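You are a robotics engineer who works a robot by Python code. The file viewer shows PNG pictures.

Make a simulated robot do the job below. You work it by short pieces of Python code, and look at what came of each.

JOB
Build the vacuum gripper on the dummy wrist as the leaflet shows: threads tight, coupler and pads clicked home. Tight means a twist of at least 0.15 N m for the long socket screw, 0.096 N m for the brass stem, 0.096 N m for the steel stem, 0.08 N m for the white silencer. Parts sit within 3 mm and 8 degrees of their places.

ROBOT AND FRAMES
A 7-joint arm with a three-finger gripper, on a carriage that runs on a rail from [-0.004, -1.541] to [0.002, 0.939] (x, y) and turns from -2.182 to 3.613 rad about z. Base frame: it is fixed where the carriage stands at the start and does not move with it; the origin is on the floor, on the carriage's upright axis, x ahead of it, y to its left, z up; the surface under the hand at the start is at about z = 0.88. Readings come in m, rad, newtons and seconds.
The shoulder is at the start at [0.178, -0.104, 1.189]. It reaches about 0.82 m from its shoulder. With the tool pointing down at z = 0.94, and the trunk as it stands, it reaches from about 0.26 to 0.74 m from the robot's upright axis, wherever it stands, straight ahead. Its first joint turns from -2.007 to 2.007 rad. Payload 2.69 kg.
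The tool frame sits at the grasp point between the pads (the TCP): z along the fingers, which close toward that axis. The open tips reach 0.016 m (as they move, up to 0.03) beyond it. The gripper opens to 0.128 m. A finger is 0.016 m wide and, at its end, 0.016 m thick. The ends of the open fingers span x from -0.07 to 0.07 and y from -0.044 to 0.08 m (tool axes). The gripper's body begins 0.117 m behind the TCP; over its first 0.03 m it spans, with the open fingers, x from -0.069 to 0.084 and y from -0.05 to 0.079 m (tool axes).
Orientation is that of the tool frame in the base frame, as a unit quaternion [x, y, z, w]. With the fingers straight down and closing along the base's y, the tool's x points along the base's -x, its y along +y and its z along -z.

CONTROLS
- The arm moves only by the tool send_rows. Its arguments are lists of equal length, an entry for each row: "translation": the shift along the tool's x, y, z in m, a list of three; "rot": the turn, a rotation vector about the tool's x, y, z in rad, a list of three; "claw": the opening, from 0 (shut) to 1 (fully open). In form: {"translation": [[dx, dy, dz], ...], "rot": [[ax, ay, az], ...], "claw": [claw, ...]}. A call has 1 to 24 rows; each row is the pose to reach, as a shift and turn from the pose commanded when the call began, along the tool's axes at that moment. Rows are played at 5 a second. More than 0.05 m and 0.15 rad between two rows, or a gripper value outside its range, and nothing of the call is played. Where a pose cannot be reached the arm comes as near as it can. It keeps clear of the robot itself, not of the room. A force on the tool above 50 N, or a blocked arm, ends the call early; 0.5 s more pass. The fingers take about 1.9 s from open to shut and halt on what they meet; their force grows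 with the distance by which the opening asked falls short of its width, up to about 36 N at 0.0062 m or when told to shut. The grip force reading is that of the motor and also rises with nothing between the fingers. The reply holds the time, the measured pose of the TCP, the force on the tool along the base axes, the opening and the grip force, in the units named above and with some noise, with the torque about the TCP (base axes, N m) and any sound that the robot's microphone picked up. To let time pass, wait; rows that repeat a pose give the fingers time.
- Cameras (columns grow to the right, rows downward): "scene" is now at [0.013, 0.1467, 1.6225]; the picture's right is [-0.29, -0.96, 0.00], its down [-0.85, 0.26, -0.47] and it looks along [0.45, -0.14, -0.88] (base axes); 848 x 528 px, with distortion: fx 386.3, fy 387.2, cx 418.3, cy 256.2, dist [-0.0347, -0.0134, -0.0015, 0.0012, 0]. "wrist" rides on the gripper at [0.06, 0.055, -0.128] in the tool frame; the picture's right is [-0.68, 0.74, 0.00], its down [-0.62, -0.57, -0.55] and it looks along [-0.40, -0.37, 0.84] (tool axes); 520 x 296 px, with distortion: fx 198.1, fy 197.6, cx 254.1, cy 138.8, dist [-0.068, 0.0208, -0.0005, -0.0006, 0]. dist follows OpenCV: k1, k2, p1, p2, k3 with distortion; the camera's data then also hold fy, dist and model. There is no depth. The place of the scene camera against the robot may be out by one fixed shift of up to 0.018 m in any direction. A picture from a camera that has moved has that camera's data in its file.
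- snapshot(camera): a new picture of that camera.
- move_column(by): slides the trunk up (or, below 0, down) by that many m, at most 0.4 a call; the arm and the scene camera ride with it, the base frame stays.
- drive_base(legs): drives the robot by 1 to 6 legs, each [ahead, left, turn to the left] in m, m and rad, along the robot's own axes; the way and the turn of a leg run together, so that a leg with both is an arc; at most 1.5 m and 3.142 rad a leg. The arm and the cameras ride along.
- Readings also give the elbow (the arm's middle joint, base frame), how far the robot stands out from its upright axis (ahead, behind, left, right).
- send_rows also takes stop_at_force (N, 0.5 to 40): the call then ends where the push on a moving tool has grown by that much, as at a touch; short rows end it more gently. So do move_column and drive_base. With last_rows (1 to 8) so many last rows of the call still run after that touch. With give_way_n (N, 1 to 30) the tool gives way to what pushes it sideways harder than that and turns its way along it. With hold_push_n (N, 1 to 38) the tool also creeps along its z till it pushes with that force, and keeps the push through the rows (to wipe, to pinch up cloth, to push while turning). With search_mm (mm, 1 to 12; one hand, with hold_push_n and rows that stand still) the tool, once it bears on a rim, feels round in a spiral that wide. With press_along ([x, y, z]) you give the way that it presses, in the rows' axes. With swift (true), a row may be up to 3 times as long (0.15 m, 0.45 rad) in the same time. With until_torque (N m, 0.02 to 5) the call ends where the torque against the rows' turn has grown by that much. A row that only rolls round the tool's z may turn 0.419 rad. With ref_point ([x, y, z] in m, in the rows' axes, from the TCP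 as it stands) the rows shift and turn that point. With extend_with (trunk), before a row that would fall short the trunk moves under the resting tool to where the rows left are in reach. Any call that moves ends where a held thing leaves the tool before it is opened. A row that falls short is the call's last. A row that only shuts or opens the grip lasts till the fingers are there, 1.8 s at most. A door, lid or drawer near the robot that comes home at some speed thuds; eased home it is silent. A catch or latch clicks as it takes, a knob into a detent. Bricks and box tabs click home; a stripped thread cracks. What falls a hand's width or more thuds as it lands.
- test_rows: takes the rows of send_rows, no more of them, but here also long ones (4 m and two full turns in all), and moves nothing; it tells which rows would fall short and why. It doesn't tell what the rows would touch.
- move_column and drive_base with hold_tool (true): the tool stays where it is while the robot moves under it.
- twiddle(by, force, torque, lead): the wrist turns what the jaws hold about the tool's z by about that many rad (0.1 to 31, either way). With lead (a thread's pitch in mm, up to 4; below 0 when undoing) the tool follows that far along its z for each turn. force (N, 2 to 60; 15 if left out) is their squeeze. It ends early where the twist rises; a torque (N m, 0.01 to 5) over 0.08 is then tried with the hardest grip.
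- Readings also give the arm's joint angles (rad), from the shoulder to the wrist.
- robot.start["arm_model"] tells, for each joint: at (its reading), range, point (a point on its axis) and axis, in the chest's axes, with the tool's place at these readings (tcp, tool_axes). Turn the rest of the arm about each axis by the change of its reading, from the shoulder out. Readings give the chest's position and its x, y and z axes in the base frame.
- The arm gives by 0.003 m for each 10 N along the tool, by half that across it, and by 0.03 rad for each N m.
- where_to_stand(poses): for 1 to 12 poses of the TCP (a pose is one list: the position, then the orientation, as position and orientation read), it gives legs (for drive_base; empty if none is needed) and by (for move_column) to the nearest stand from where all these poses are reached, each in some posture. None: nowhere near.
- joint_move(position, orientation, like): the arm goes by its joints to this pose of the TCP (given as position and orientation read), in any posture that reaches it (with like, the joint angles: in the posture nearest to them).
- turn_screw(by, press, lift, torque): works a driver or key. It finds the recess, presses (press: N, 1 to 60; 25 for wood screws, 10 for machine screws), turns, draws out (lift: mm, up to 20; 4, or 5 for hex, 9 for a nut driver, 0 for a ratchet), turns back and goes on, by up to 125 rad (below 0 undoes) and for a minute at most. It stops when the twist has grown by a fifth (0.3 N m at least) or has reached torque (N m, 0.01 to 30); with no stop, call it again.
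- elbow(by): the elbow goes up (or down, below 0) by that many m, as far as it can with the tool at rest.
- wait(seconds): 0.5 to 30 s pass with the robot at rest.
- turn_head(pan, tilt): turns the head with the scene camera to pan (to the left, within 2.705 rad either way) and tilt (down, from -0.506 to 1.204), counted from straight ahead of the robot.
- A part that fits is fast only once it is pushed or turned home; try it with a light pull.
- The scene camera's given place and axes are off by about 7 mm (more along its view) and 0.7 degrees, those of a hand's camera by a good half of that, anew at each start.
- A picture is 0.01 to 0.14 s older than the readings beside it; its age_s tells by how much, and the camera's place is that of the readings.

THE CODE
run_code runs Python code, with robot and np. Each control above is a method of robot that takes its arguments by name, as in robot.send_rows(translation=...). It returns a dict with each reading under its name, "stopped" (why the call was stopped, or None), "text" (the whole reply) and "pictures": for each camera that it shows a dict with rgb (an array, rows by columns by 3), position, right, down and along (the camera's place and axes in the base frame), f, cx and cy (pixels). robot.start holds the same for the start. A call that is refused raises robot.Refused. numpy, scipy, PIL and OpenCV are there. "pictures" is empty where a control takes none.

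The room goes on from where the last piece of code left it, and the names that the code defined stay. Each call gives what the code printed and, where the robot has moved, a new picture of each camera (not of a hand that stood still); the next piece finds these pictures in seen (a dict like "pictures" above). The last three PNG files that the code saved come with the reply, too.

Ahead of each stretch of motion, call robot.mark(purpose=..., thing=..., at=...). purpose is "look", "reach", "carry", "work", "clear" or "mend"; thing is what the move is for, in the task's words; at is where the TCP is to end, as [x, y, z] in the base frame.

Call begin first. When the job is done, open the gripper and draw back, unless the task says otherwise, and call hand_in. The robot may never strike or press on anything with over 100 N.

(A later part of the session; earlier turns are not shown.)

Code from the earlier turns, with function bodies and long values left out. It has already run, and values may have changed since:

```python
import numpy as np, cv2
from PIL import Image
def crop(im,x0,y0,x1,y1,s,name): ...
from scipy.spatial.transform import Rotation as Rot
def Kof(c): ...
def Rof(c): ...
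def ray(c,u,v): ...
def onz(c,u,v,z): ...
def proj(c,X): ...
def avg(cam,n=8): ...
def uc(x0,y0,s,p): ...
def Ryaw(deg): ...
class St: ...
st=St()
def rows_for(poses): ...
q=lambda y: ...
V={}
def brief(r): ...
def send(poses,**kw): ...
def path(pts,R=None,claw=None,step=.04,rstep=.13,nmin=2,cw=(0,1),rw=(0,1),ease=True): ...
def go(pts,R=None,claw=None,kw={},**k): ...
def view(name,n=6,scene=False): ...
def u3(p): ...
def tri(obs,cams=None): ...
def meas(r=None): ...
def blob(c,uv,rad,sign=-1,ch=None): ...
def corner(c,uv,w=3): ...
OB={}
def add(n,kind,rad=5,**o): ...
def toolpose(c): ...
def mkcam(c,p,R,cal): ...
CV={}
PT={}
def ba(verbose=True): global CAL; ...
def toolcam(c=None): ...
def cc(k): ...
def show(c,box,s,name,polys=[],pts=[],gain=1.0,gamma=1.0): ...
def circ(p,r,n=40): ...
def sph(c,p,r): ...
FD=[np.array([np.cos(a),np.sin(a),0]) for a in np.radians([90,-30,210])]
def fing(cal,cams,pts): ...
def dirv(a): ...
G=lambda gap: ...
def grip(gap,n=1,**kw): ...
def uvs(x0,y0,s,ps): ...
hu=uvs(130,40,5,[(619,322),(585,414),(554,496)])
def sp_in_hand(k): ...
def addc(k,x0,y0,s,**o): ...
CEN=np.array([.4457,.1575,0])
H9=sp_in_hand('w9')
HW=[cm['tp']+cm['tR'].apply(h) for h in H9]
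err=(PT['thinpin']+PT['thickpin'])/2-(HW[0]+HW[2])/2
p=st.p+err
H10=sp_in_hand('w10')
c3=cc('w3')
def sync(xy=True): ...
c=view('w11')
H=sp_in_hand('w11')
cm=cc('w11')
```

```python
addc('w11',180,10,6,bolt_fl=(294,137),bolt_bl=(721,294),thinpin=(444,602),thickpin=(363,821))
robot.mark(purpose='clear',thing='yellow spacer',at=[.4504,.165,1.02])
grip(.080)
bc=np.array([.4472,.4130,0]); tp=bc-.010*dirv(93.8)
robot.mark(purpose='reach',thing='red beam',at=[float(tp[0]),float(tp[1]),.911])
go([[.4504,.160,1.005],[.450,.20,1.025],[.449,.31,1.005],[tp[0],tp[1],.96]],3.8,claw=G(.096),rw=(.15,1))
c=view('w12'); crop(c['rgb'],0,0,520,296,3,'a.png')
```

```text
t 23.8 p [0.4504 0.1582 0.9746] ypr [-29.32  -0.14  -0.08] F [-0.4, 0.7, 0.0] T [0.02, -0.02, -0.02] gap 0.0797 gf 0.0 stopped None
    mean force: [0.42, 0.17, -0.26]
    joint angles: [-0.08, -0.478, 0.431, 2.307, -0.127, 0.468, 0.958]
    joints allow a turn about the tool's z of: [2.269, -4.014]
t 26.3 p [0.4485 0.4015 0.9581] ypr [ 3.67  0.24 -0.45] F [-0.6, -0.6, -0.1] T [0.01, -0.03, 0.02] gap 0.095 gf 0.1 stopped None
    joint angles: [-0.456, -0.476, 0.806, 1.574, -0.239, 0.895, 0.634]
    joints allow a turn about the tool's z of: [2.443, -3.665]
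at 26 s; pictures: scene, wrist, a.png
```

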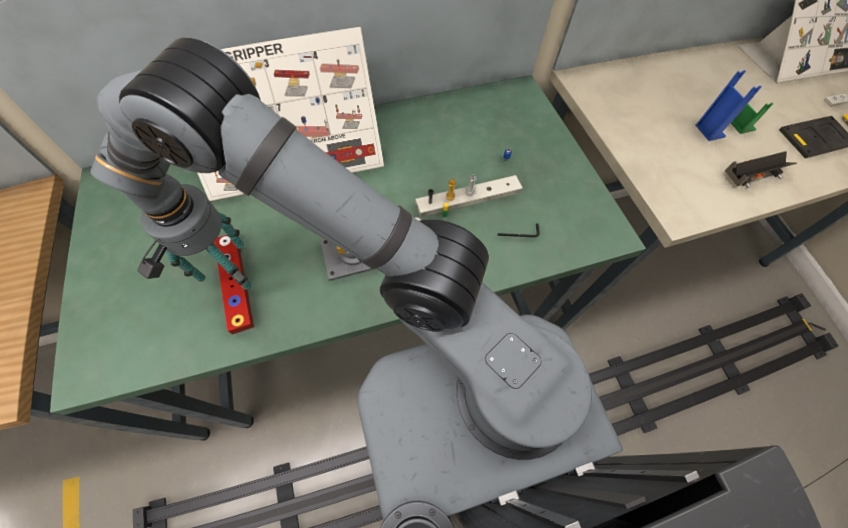

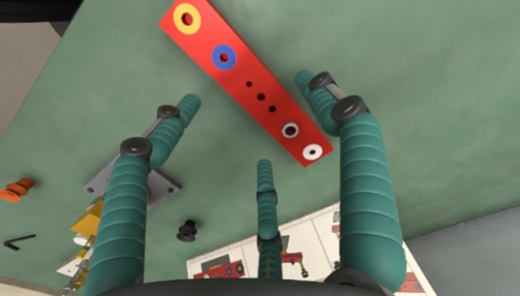

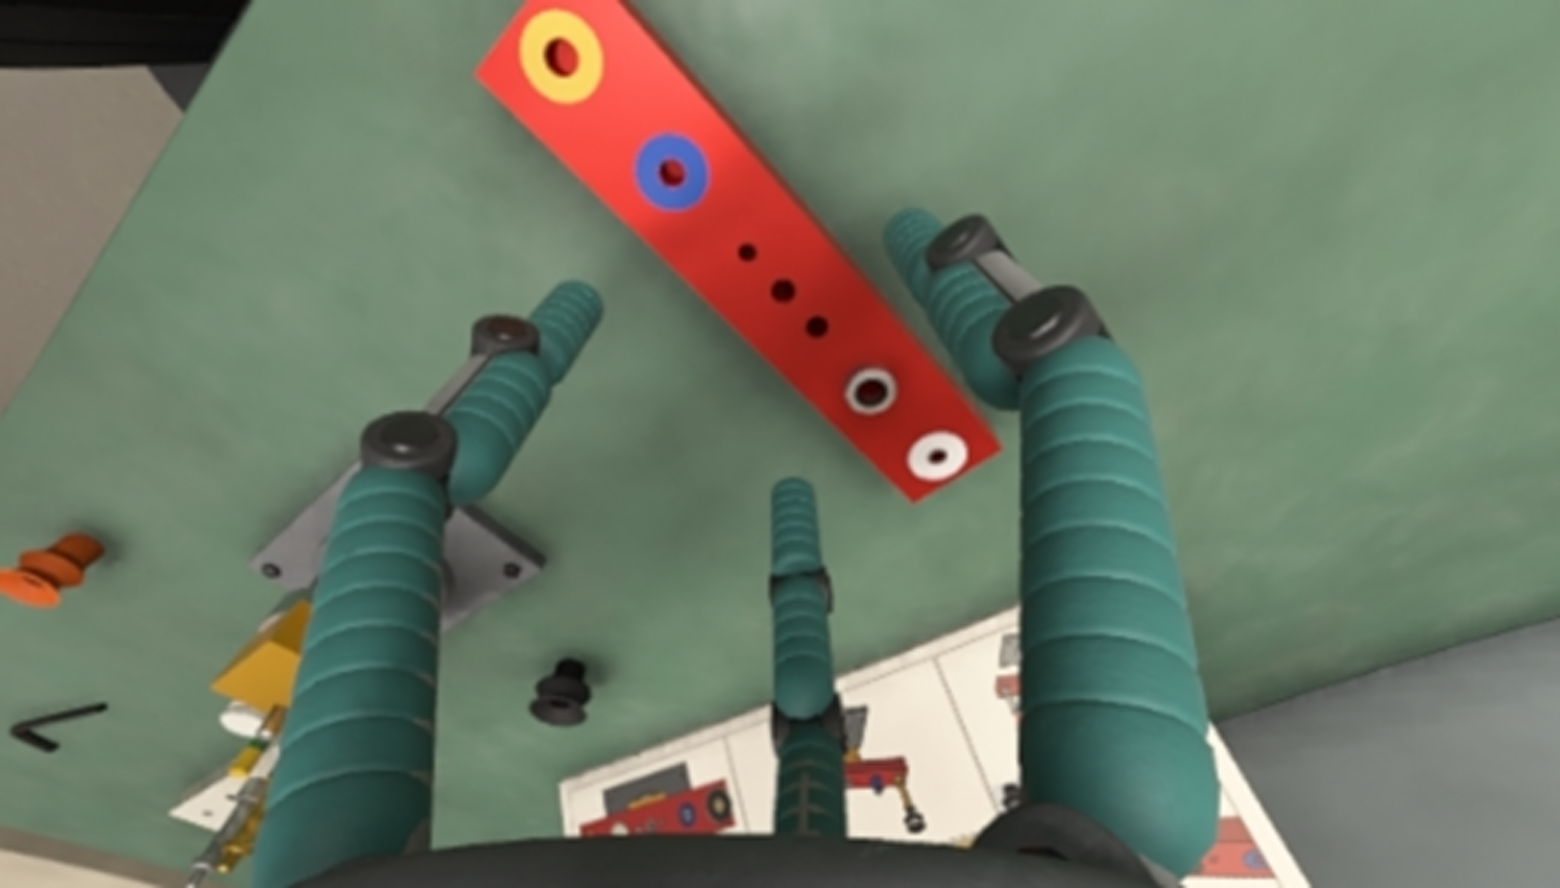

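```python
add('b_thin','d',6,w12=(747,252)); add('b_cen','d',6,w12=(783,290)); add('b_cen','d',9,w6=(526,36)); add('b_thick','d',6,w12=(817,326)); add('b_thick','d',9,w6=(590,24))
OB['b_blue']['w12']=blob(V['w12'],u3((672,172)),8,-1,[0,0,1]); OB['b_yel']['w12']=blob(V['w12'],u3((562,57)),10,-1,[0,1,0])
add('b_k1','m',w12=(474,73)); add('b_k3','m',w12=(916,503),w6=(941,67)); add('bolt_fl','m',w12=(271,570)); add('bolt_bl','m',w12=(512,570)); add('leaf','m',w12=(558,783))
for n,p in dict(b_thin=(130.5,18.5),b_cen=(156.5,12.5),b_thick=(182.5,7),b_blue=(84,27),b_yel=(28,38)).items(): OB[n]['w7']=blob(V['w7'],p,10 if n!='b_thin' else 8)
OB['b_thick'].pop('w7')
ba(False)
for n in PT:
    if n.startswith('b_') or 'pin' in n: print(n,PT[n],max(np.abs(proj(CV[k],PT[n])[0]-OB[n][k]).max() for k in OB[n]).round(2))
cm=cc('w12'); zb=PT['b_cen'][2]
wh=onz(cm,*blob(cm,u3((937,456)),6),zb); print('white',wh, np.linalg.norm(wh-PT['b_cen']),np.linalg.norm(PT['b_yel']-PT['b_cen']),np.linalg.norm(PT['b_blue']-PT['b_cen']))
d=wh-PT['b_yel']; print(np.degrees(np.arctan2(d[1],d[0])))
def ypr(R): return (R*Rot.from_quat([0,1,0,0]).inv()).as_euler('ZYX',degrees=True).round(2)
print(cm['tp'],ypr(cm['tR']),ypr(toolpose(V['w12'])[1]),st.p)
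print(tri({'w12':u3((871,391)),'w6':u3((699,8))},CV))
```

```text
cal [ 0.0015  0.0025 -0.007   0.0072 -0.     -0.0088] sd [0.0003 0.0003 0.0003 0.0013 0.0016 0.0011] cost 626.940706930629 194
thickpin [0.4457 0.1393 0.9714] 0.35
thinpin [0.4457 0.1758 0.9718] 1.21
b_thin [0.4292 0.4116 0.8993] 0.09
b_blue [0.3954 0.4093 0.8996] 0.08
b_yel [0.3524 0.4064 0.8997] 0.11
b_k1 [0.3388 0.3832 0.8986] 0.22
b_k2 [0.3363 0.4267 0.8993] 0.24
b_cen [0.4472 0.4129 0.8993] 0.07
b_thick [0.4652 0.4142 0.8993] 0.04
b_k3 [0.5587 0.3983 0.8989] 1.28
white [0.5423 0.4194 0.8993] 0.09525337685120175 0.09502314383990594 0.05199832306715381
3.937002472400596
[0.4489 0.4021 0.9573] [ 3.72  0.2  -0.44] [ 3.6   0.31 -0.53] [0.4479 0.403  0.96  ]
(array([0.4953, 0.4158, 0.906 ]), {'w12': [-0.5, 0.1], 'w6': [0.2, -0.8]})
at 26 s; pictures: none, as the robot has not moved
```

```python
def outl(th=.8):
    for n in PT:
        for k in OB.get(n,{}):
            e=proj(CV[k],PT[n])[0]-OB[n][k]
            if np.abs(e).max()>th: print(n,k,e.round(2))
outl()
def est(k):
    # best estimate of the present tool pose from reading and camera pose
    p1,R1=meas(V[k]['r']); c=cc(k); p2,R2=c['tp'],c['tR']; w=.7 if k in CV else .5
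    return p1+(p2-p1)*w, R1*Rot.from_rotvec((R1.inv()*R2).as_rotvec()*w)
p,R=est('w12'); st.p=(p+st.p)/2; st.R=st.R*Rot.from_rotvec((st.R.inv()*R).as_rotvec()*.8)
tp=np.array([.4472,.4129,0])-.010*dirv(93.9)
go([tp[0],tp[1],.911],3.9,claw=G(.088),step=.018)
grip(.055)
c=view('w13'); crop(c['rgb'],0,0,520,296,3,'a.png')
```

```text
thinpin w8 [0.1  1.21]
bolt_fl w12 [ 35.03 -30.98]
rk3 w2 [-0.19  0.86]
b_k3 w12 [-1.28  0.11]
t 27.5 p [0.4472 0.403  0.9106] ypr [ 3.78 -0.24  0.22] F [-0.2, -0.3, 0.0] T [0.0, 0.0, 0.01] gap 0.089 gf 0.0 stopped None
    joint angles: [-0.445, -0.492, 0.911, 1.592, -0.188, 0.737, 0.677]
    joints allow a turn about the tool's z of: [2.443, -3.665]
t 28.4 p [0.4478 0.4033 0.9111] ypr [ 3.78 -0.24  0.22] F [0.2, 0.0, 0.7] T [0.02, 0.0, 0.03] gap 0.0635 gf 30.0 stopped None
    mean force: [0.0, -0.12, 0.14]
    joint angles: [-0.445, -0.49, 0.909, 1.592, -0.188, 0.74, 0.675]
    joints allow a turn about the tool's z of: [2.443, -3.665]
at 28 s; pictures: scene, wrist, a.png
```

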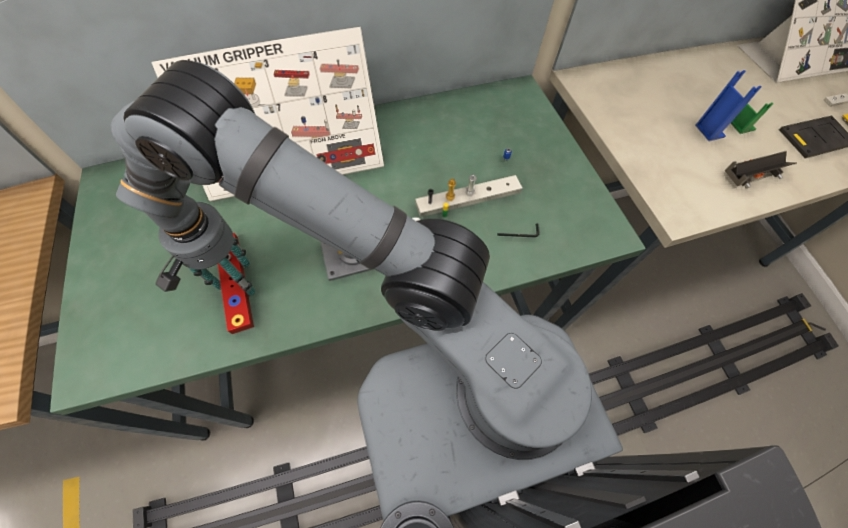

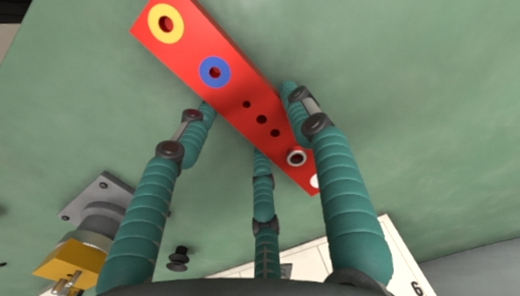

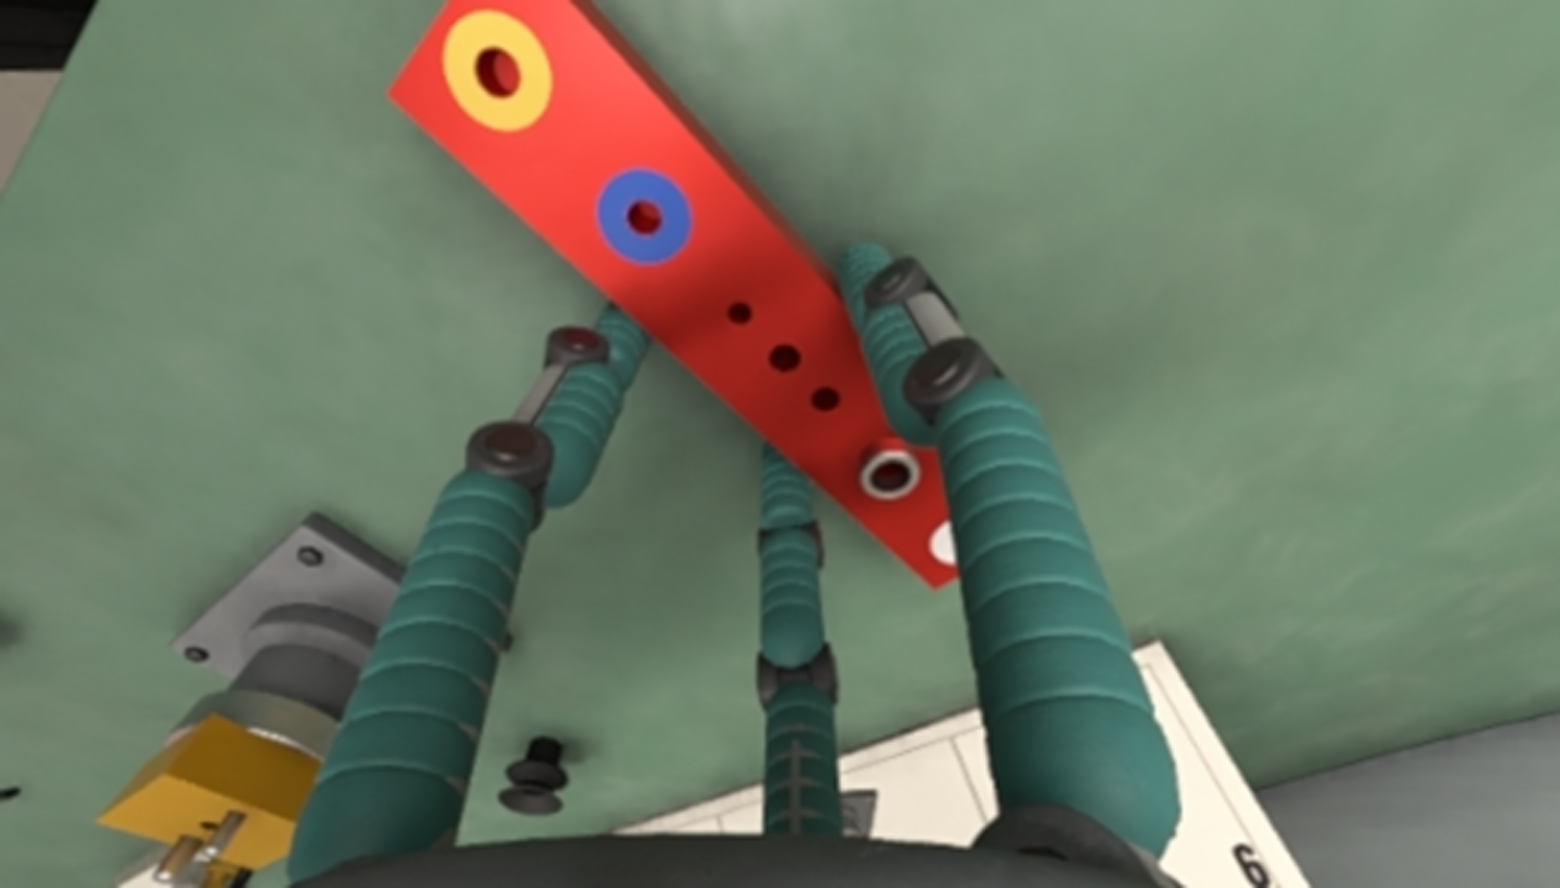

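```python
OB['bolt_fr']['w12']=OB['bolt_fl'].pop('w12'); OB['thinpin'].pop('w8'); OB.pop('b_k3'); PT.pop('b_k3')
bu={'yel':(u3((498,72)),12,[0,1,0]),'blue':(u3((645,217)),9,[0,0,1]),'thin':(u3((739,313)),7,[1,0,0]),'cen':(u3((784,357)),7.5,[1,0,0]),'thick':(u3((825,398)),7,[1,0,0])}
def beam_in_hand(k,z=.0118):
    c=toolcam(V[k]); H={n:onz(c,*blob(c,u,r,-1,ch),z) for n,(u,r,ch) in bu.items()}
    d=H['yel']-H['thick']; print(k,H,np.linalg.norm(d),np.degrees(np.arctan2(d[1],d[0]))); return H
H=beam_in_hand('w13')
Rt=Ryaw(-90.2); tgt=CEN-Rt.apply(H['cen']*[1,1,0]); print(tgt)
robot.mark(purpose='carry',thing='red beam',at=[float(tgt[0]),float(tgt[1]),.995])
go([[.447,.398,.96],[.442,.32,1.01],[.437,.21,1.022],[tgt[0],tgt[1],1.013]],Rt,claw=G(.053),rw=(.15,.95),cw=(0,.05))
c=view('w14'); H=beam_in_hand('w14'); cm=cc('w14')
print(cm['tp'],[cm['tp']+cm['tR'].apply(h) for h in H.values()])
show(cm,(0,0,520,296),3,'a.png',pts=[PT[n] for n in ['bolt_fl','bolt_bl','bolt_fr','bolt_br','sil','cart','screw','rk3','rk4','keyend']])
```

```text
w13 {'yel': array([0.0952, 0.0095, 0.0118]), 'blue': array([0.052 , 0.0096, 0.0118]), 'thin': array([0.0183, 0.0098, 0.0118]), 'cen': array([-0.    ,  0.0099,  0.0118]), 'thick': array([-0.0178,  0.0098,  0.0118])} 0.11304082422709143 -0.17609197907834753
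[0.4358 0.1576 0.    ]
t 32.9 p [0.4367 0.1565 1.0131] ypr [-90.08   0.24  -0.08] F [-1.5, -0.3, -6.2] T [0.03, 0.06, 0.01] gap 0.0635 gf 29.7 stopped None
    joint angles: [-0.232, -0.258, 0.26, 2.363, -0.147, 0.6, 1.904]
    joints allow a turn about the tool's z of: [1.222, -5.061]
w14 {'yel': array([0.0952, 0.0095, 0.0118]), 'blue': array([0.0521, 0.0096, 0.0118]), 'thin': array([0.0181, 0.0095, 0.0118]), 'cen': array([0.0002, 0.0096, 0.0118]), 'thick': array([-0.0179,  0.0097,  0.0118])} 0.11307869005372566 -0.11369658408861787
[0.4355 0.158  1.0122] [array([0.4452, 0.2532, 1.0006]), array([0.4452, 0.21  , 1.0005]), array([0.4451, 0.1761, 1.0004]), array([0.4451, 0.1582, 1.0004]), array([0.4451, 0.1401, 1.0004])]
at 33 s; pictures: scene, wrist, a.png
```

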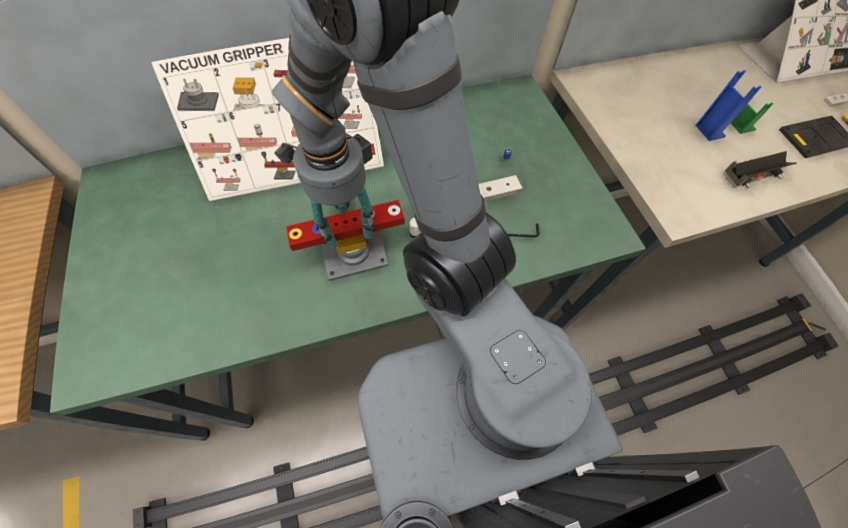

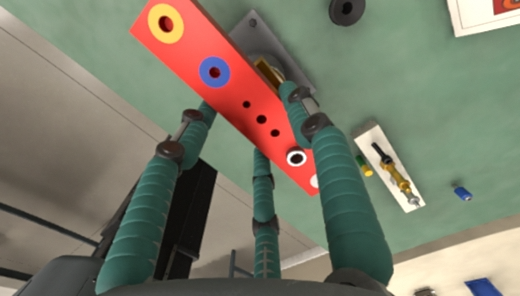

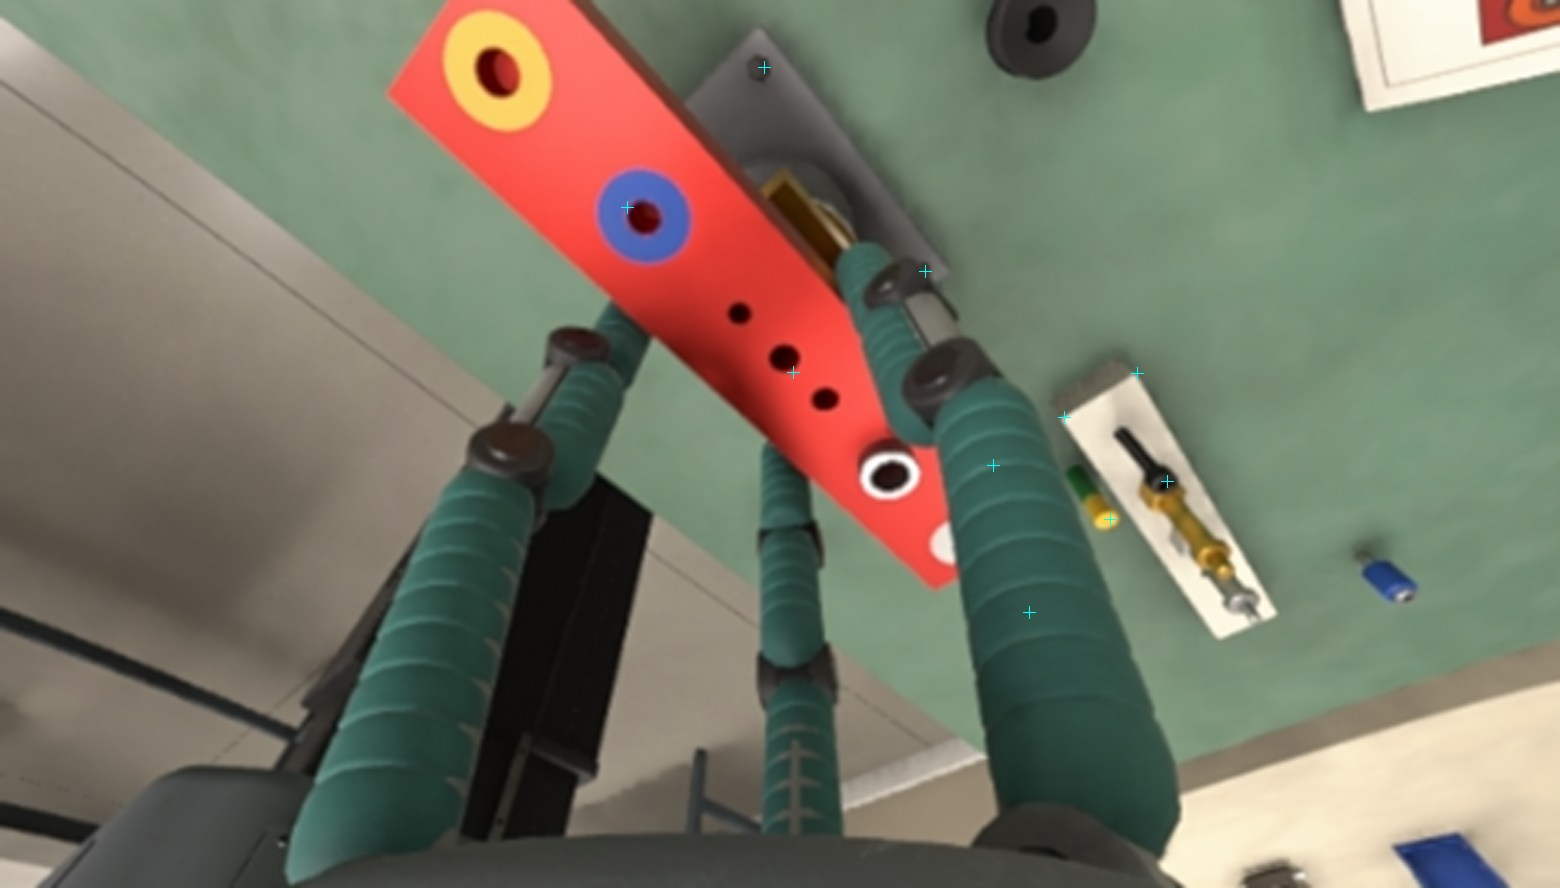

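```python
_tp0=toolpose
def toolpose(c):
    p,R=_tp0(c)
    if 'r' in c:
        p1,R1=meas(c['r']); p=(p+p1)/2; R=R*Rot.from_rotvec((R.inv()*R1).as_rotvec()*.5)
    return p,R
addc('w14',0,0,3,bolt_bl=(759.5,68),rk3=(1061,418),rk4=(1134,373),rk1=(1219,640),rk2=(1279,615),cart=(1106,521),screw=(1162,481),leaf=(1366,112))
ba(False); outl(); cm=cc('w14'); print(cm['tp'],ypr(cm['tR']),[cm['tp']+cm['tR'].apply(h) for h in H.values()],PT['thinpin'],PT['thickpin'],PT['flangehole'])
c11=cc('w11'); print(onz(c11,246.77,122.54,.9606))
```

```text
cal [ 0.0011  0.0027 -0.0073  0.0074  0.0026 -0.0081] sd [0.0003 0.0003 0.0003 0.0011 0.0013 0.001 ] cost 81.7438335647153 207
rk3 w2 [-0.22  0.87]
[0.4366 0.1569 1.0127] [-90.14   0.25  -0.06] [array([0.4462, 0.2522, 1.0013]), array([0.4463, 0.209 , 1.0011]), array([0.4461, 0.1751, 1.0009]), array([0.4462, 0.1572, 1.0008]), array([0.4462, 0.1391, 1.0008])] [0.4455 0.1761 0.9722] [0.4455 0.1398 0.9716] [0.4455 0.1575 0.9408]
[0.4454 0.1578 0.9606]
at 33 s; pictures: none, as the robot has not moved
```

```python
go(st.p+[-.0006,.0005,-.006],step=.004)
r=send([(st.p.copy(),st.R,st.claw)]*2,hold_push_n=10,search_mm=3)
sync()
c=view('w15'); H=beam_in_hand('w15'); cm=cc('w15'); print(cm['tp'],[cm['tp']+cm['tR'].apply(h) for h in H.values()])
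```

```text
t 33.6 p [0.4357 0.1576 1.0058] ypr [-90.     0.16  -0.16] F [-0.8, 0.3, -6.0] T [-0.01, 0.1, 0.02] gap 0.0635 gf 29.3 stopped None
    joint angles: [-0.236, -0.258, 0.279, 2.372, -0.14, 0.569, 1.915]
    joints allow a turn about the tool's z of: [1.222, -5.061]
t 51.5 p [0.4358 0.1583 0.9936] ypr [-90.16   0.16   0.16] F [-6.7, 4.5, -5.6] T [-0.02, 0.22, 0.17] gap 0.0635 gf 29.4 stopped None
    mean force: [0.12, 0.4, 1.78]
    joint angles: [-0.253, -0.23, 0.316, 2.395, -0.124, 0.494, 1.932]
    joints allow a turn about the tool's z of: [1.222, -5.061]
    the tool went since the first touch: [0.0, -0.0005, 0.0]
w15 {'yel': array([0.0953, 0.0095, 0.0118]), 'blue': array([0.0521, 0.0097, 0.0118]), 'thin': array([0.0181, 0.0096, 0.0118]), 'cen': array([0.0002, 0.0097, 0.0118]), 'thick': array([-0.0179,  0.0097,  0.0118])} 0.11318898185367808 -0.09130627873964418
[0.4355 0.1579 0.9942] [array([0.4455, 0.2531, 0.9827]), array([0.4454, 0.2099, 0.9826]), array([0.4452, 0.1759, 0.9825]), array([0.4452, 0.158 , 0.9824]), array([0.4452, 0.1399, 0.9824])]
at 52 s; pictures: scene, wrist
```

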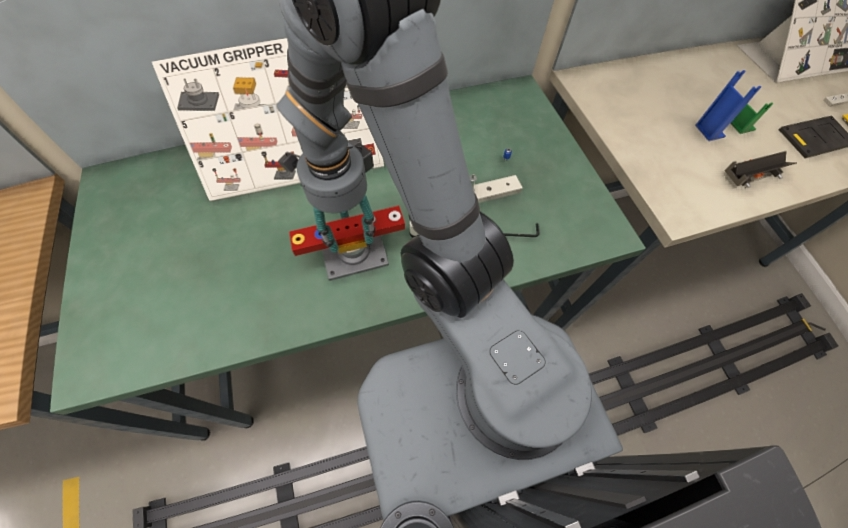

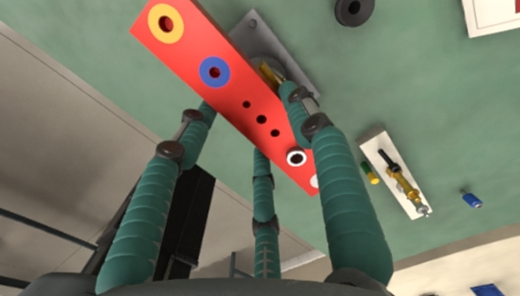

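```python
robot.mark(purpose='clear',thing='red beam',at=[.445,.135,1.04])
grip(.080); sync()
go([[.436,.157,1.02],[.45,.125,1.045]],-70,rw=(.4,1)); c=view('w16')
robot.mark(purpose='reach',thing='long socket screw',at=[.5155,-.037,.956])
go([[.49,.04,1.04],[.5155,-.037,1.0]],0,claw=G(.034)); c=view('w17',scene=True)
crop(V['w16']['rgb'],0,0,520,296,3,'a.png'); crop(c['rgb'],0,0,520,296,3,'b.png')
```

```text
t 52.7 p [0.4361 0.1583 0.9937] ypr [-90.     0.16   0.  ] F [-0.5, 0.2, -0.1] T [-0.01, -0.02, 0.0] gap 0.08 gf 0.1 stopped None
    mean force: [-0.24, -0.06, -1.57]
    joint angles: [-0.253, -0.23, 0.319, 2.391, -0.124, 0.499, 1.929]
    joints allow a turn about the tool's z of: [1.222, -5.061]
t 54.4 p [0.4531 0.122  1.0455] ypr [-69.64   0.02   0.83] F [-0.3, 0.5, -0.4] T [-0.02, 0.02, -0.01] gap 0.08 gf 0.1 stopped None
    joint angles: [-0.117, -0.3, 0.164, 2.307, -0.195, 0.759, 1.433]
    joints allow a turn about the tool's z of: [1.745, -4.538]
t 57.4 p [ 0.5181 -0.0371  1.0001] ypr [ 0.34 -0.34  0.34] F [-0.6, 0.7, 0.2] T [-0.01, -0.01, -0.02] gap 0.0329 gf 0.1 stopped None
    joint angles: [0.37, -0.424, 0.431, 2.124, -0.164, 0.67, -0.131]
    joints allow a turn about the tool's z of: [3.491, -2.967]
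at 57 s; pictures: scene, wrist, a.png, b.png
```

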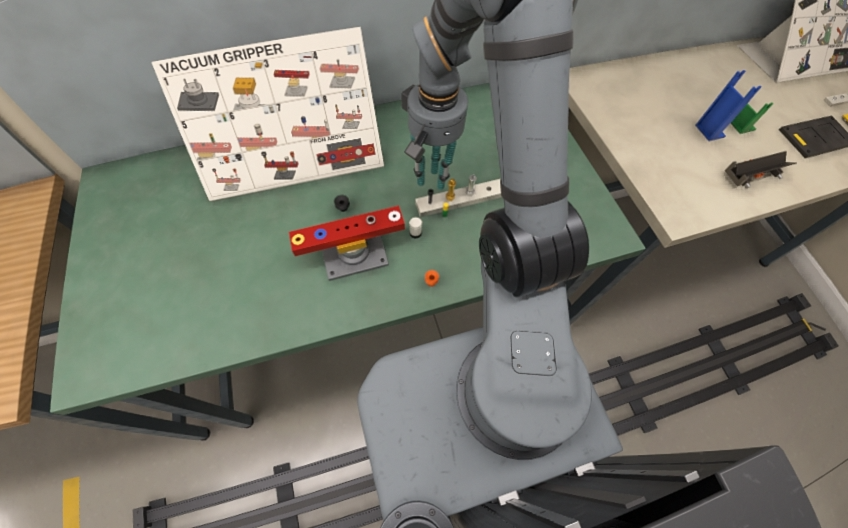

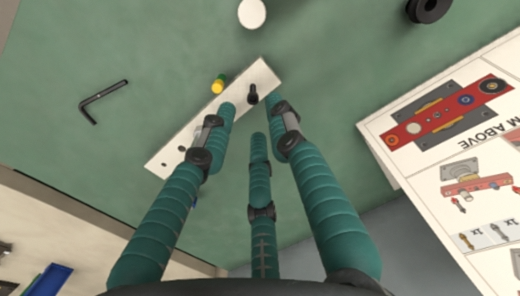

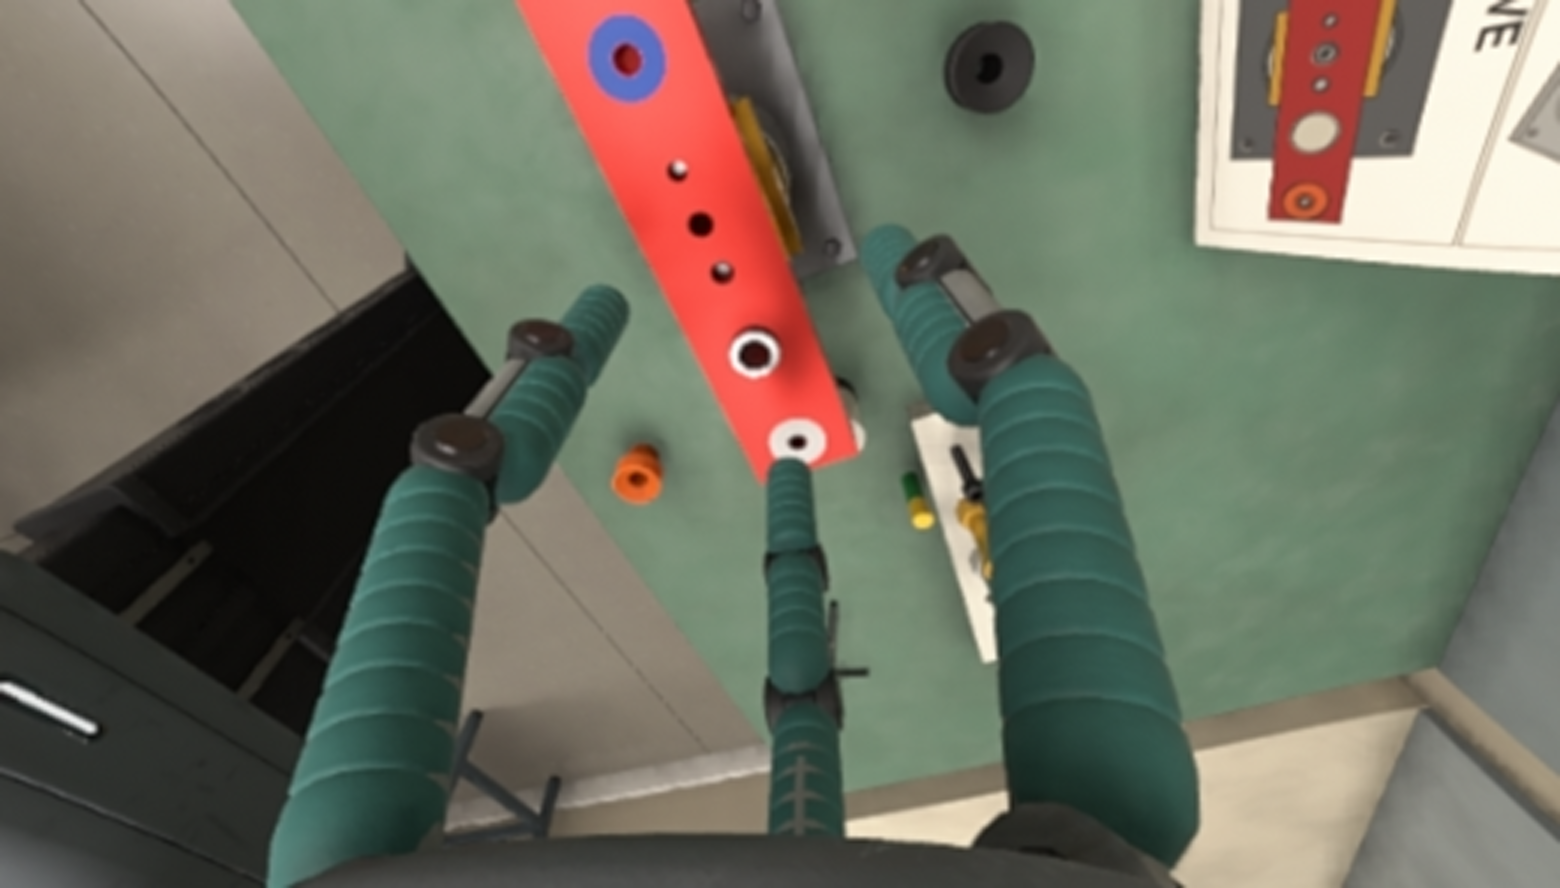

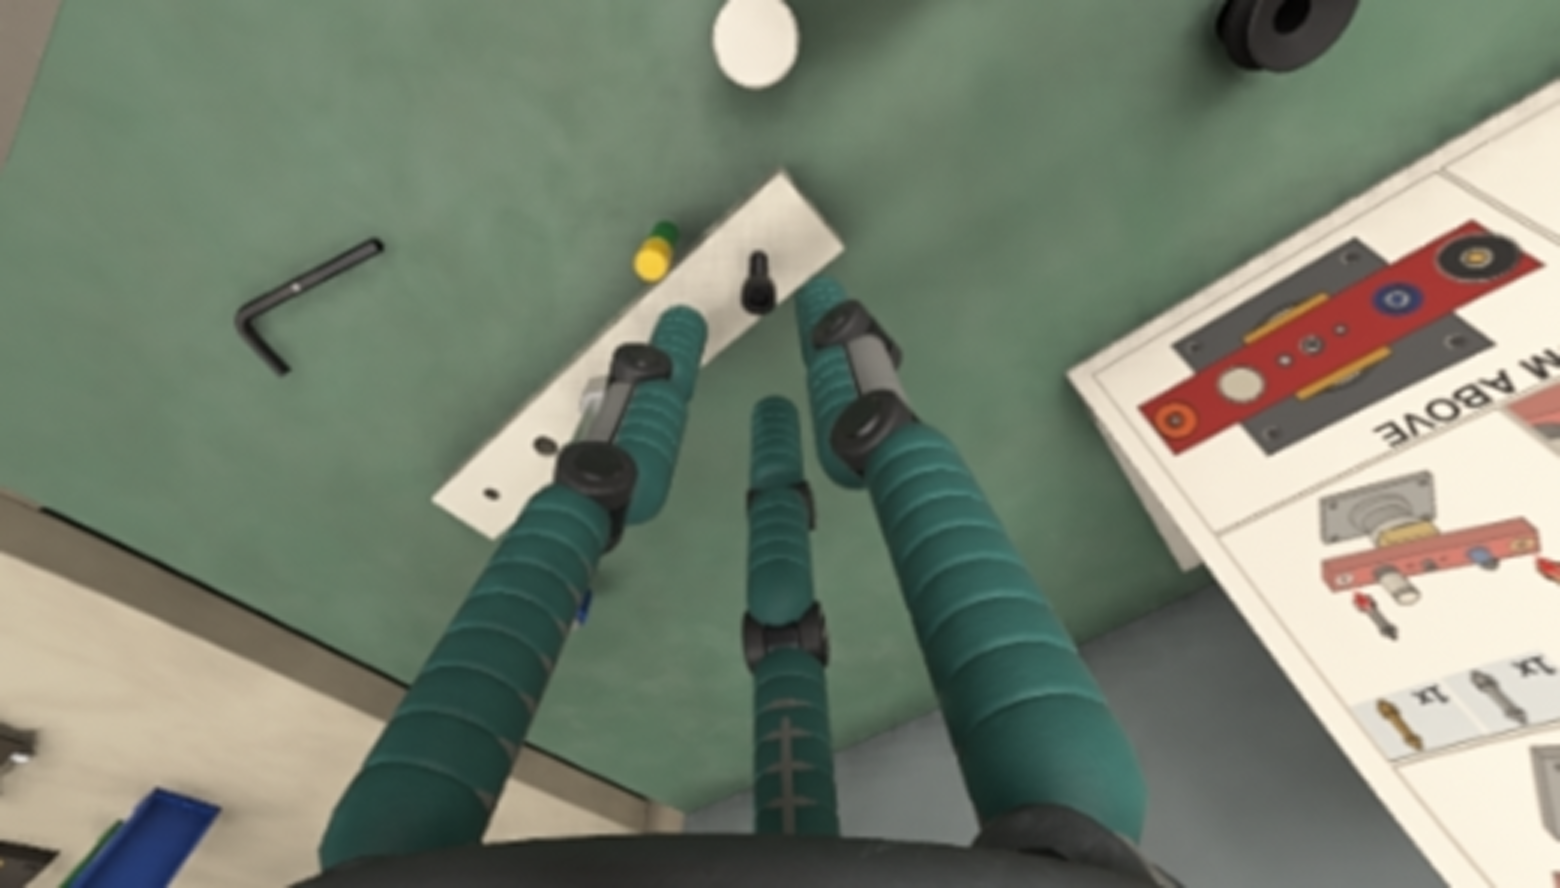

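```python
addc('w16',0,0,3,bolt_br=(831,247),bolt_bl=(750,9),rk3=(912,422),rk1=(983,662),cart=(923,521),leaf=(1195,244),pl_br=(856,262),keyend=(835,602),keyend2=(867,672))
addc('w17',0,0,3,rk3=(782,173),rk4=(846,247),rk1=(431,499),cart=(652,264),sil=(756,41),screw=(758,299),leaf=(1065,374),keyend=(381,243),keyend2=(287,374))
add('rackh1','d',6,w17=(545,445)); add('rackh2','d',5,w17=(491,494))
ba(False); outl()
for n in ['screw','cart','sil','rackh1','rackh2','rk1','rk2','rk3','rk4']: print(n,PT[n])
c=cc('w16'); zb=.9826
BH={'blue':onz(c,*blob(c,u3((627,59)),9,-1,[0,0,1]),zb),'cen':onz(c,*blob(c,u3((701,224)),7,-1,[1,0,0]),zb),'white':onz(c,*blob(c,u3((797,441)),6),zb)}
print(BH,[onz(c,*blob(c,u3((755,354)),6.5),z) for z in [.988,.990,.992]])
def cyl(p,r,z0,z1): return [circ([p[0],p[1],z0],r),circ([p[0],p[1],z1],r)]
def panel(ks,p,polys,h=25,s=10,name='a.png',gamma=1.0,cols=4,pts=[]):
    ims=[]
    for k in ks:
        c=cc(k); u,v=proj(c,p)[0]; u=int(np.clip(u,h,520-h)); v=int(np.clip(v,h,296-h))
        im=show(c,(u-h,v-h,u+h,v+h),s,None,polys,pts,gamma=gamma); cv2.putText(im,f'{k} {u-h},{v-h}',(5,18),0,.6,(255,255,255),1); ims.append(im)
    while len(ims)%cols: ims.append(np.zeros_like(ims[0]))
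    Image.fromarray(np.vstack([np.hstack(ims[i:i+cols]) for i in range(0,len(ims),cols)])).save(name)
p=PT['screw']; panel(['w1','w2','w3','w8','w14','w17'],p-[0,0,.02],cyl(p,.005,p[2],p[2]-.006)+[circ([p[0],p[1],.8945],.003)],h=20,s=12,gamma=.6,cols=3)
tc=toolcam(V['w17']); show(tc,(205,80,295,160),12,'b.png',[circ(d*(.0329/2+.0078)+[0,0,.029],.0076) for d in FD])
```

```text
far rackh1 w17 (181.33333333333334, 148.0) (np.float64(182.4780241392573), np.float64(148.8212955448108))
cal [ 0.0012  0.0027 -0.0073  0.007   0.0022 -0.008 ] sd [0.0003 0.0003 0.0003 0.0011 0.0012 0.0009] cost 111.79061487663171 247
pl_br w16 [-0.02 -0.81]
rk3 w2 [-0.13  0.96]
screw [ 0.5153 -0.0367  0.936 ]
cart [ 0.4835 -0.0616  0.9197]
sil [0.456  0.0159 0.9228]
rackh1 [ 0.5145 -0.1802  0.8953]
rackh2 [ 0.514  -0.2285  0.8952]
rk1 [ 0.4942 -0.2583  0.8946]
rk2 [ 0.535  -0.2577  0.8952]
rk3 [ 0.4951 -0.0069  0.8949]
rk4 [ 0.5347 -0.0064  0.8955]
{'blue': array([0.4464, 0.2097, 0.9826]), 'cen': array([0.4463, 0.158 , 0.9826]), 'white': array([0.4458, 0.0635, 0.9826])} [array([0.4457, 0.1093, 0.988 ]), array([0.4461, 0.1102, 0.99  ]), array([0.4465, 0.1111, 0.992 ])]
at 57 s; pictures: a.png, b.png
```

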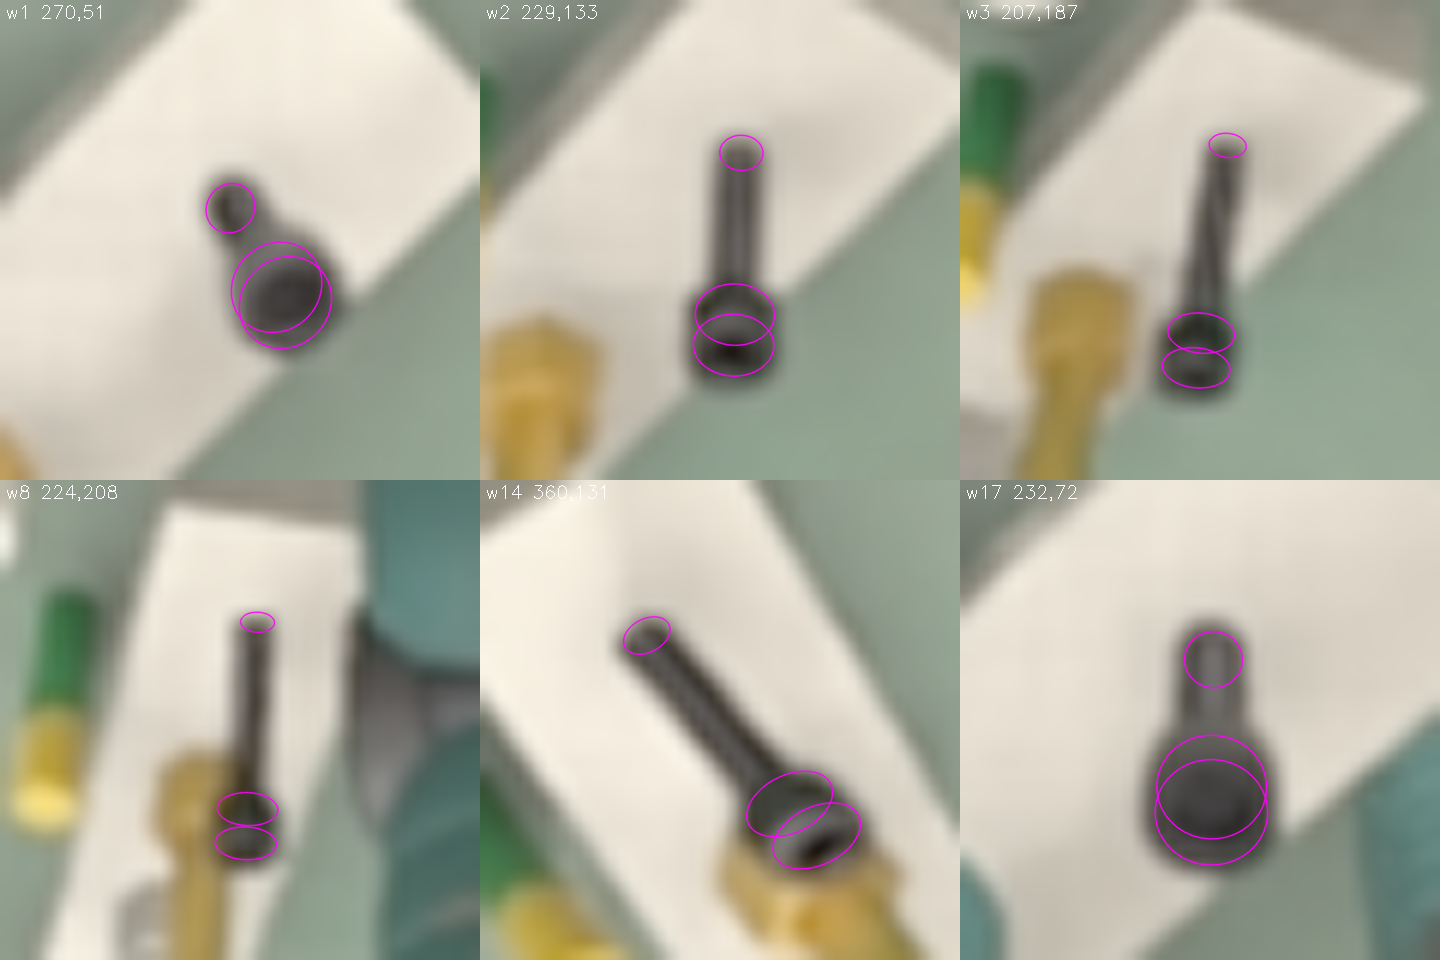

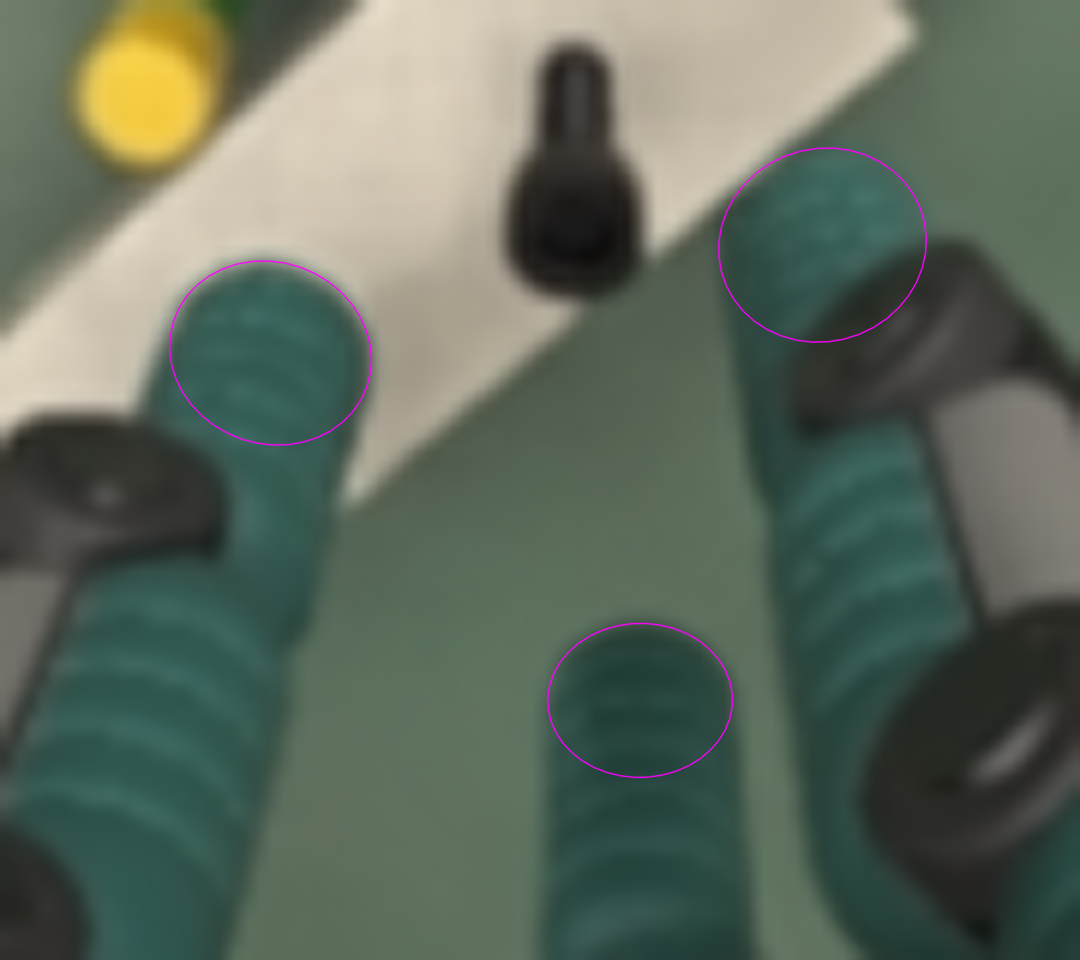

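```python
OB['rackh1'].pop('w17')
def rebase(k,wp=.8,wr=.7):
    p,R=est(k); st.p=st.p+(p-st.p)*wp; st.R=st.R*Rot.from_rotvec((st.R.inv()*R).as_rotvec()*wr); print('rebased',st.p,ypr(st.R))
rebase('w17',1,1)
go([[.5153,-.0369,.975],[.5151,-.0369,.956]],0,claw=G(.026),step=.016)
c=view('w18'); cm=cc('w18'); print(cm['tp'],ypr(cm['tR']))
p=np.array([.5151,-.0369,.937]); show(cm,(205,70,295,160),11,'a.png',cyl(p,.005,p[2],p[2]-.006)+[circ([p[0],p[1],.8945],.003)])
```

```text
rebased [ 0.5175 -0.038   1.0002] [ 0.28 -0.37  0.32]
t 58.6 p [ 0.5154 -0.0384  0.9583] ypr [ 0.34 -0.23 -0.23] F [-0.7, -0.1, -0.4] T [-0.02, -0.02, 0.03] gap 0.0259 gf 0.1 stopped None
    joint angles: [0.363, -0.424, 0.555, 2.164, -0.133, 0.485, -0.059]
    joints allow a turn about the tool's z of: [3.316, -2.967]
[ 0.515 -0.039  0.957] [ 0.3  -0.19 -0.24]
at 59 s; pictures: scene, wrist, a.png
```

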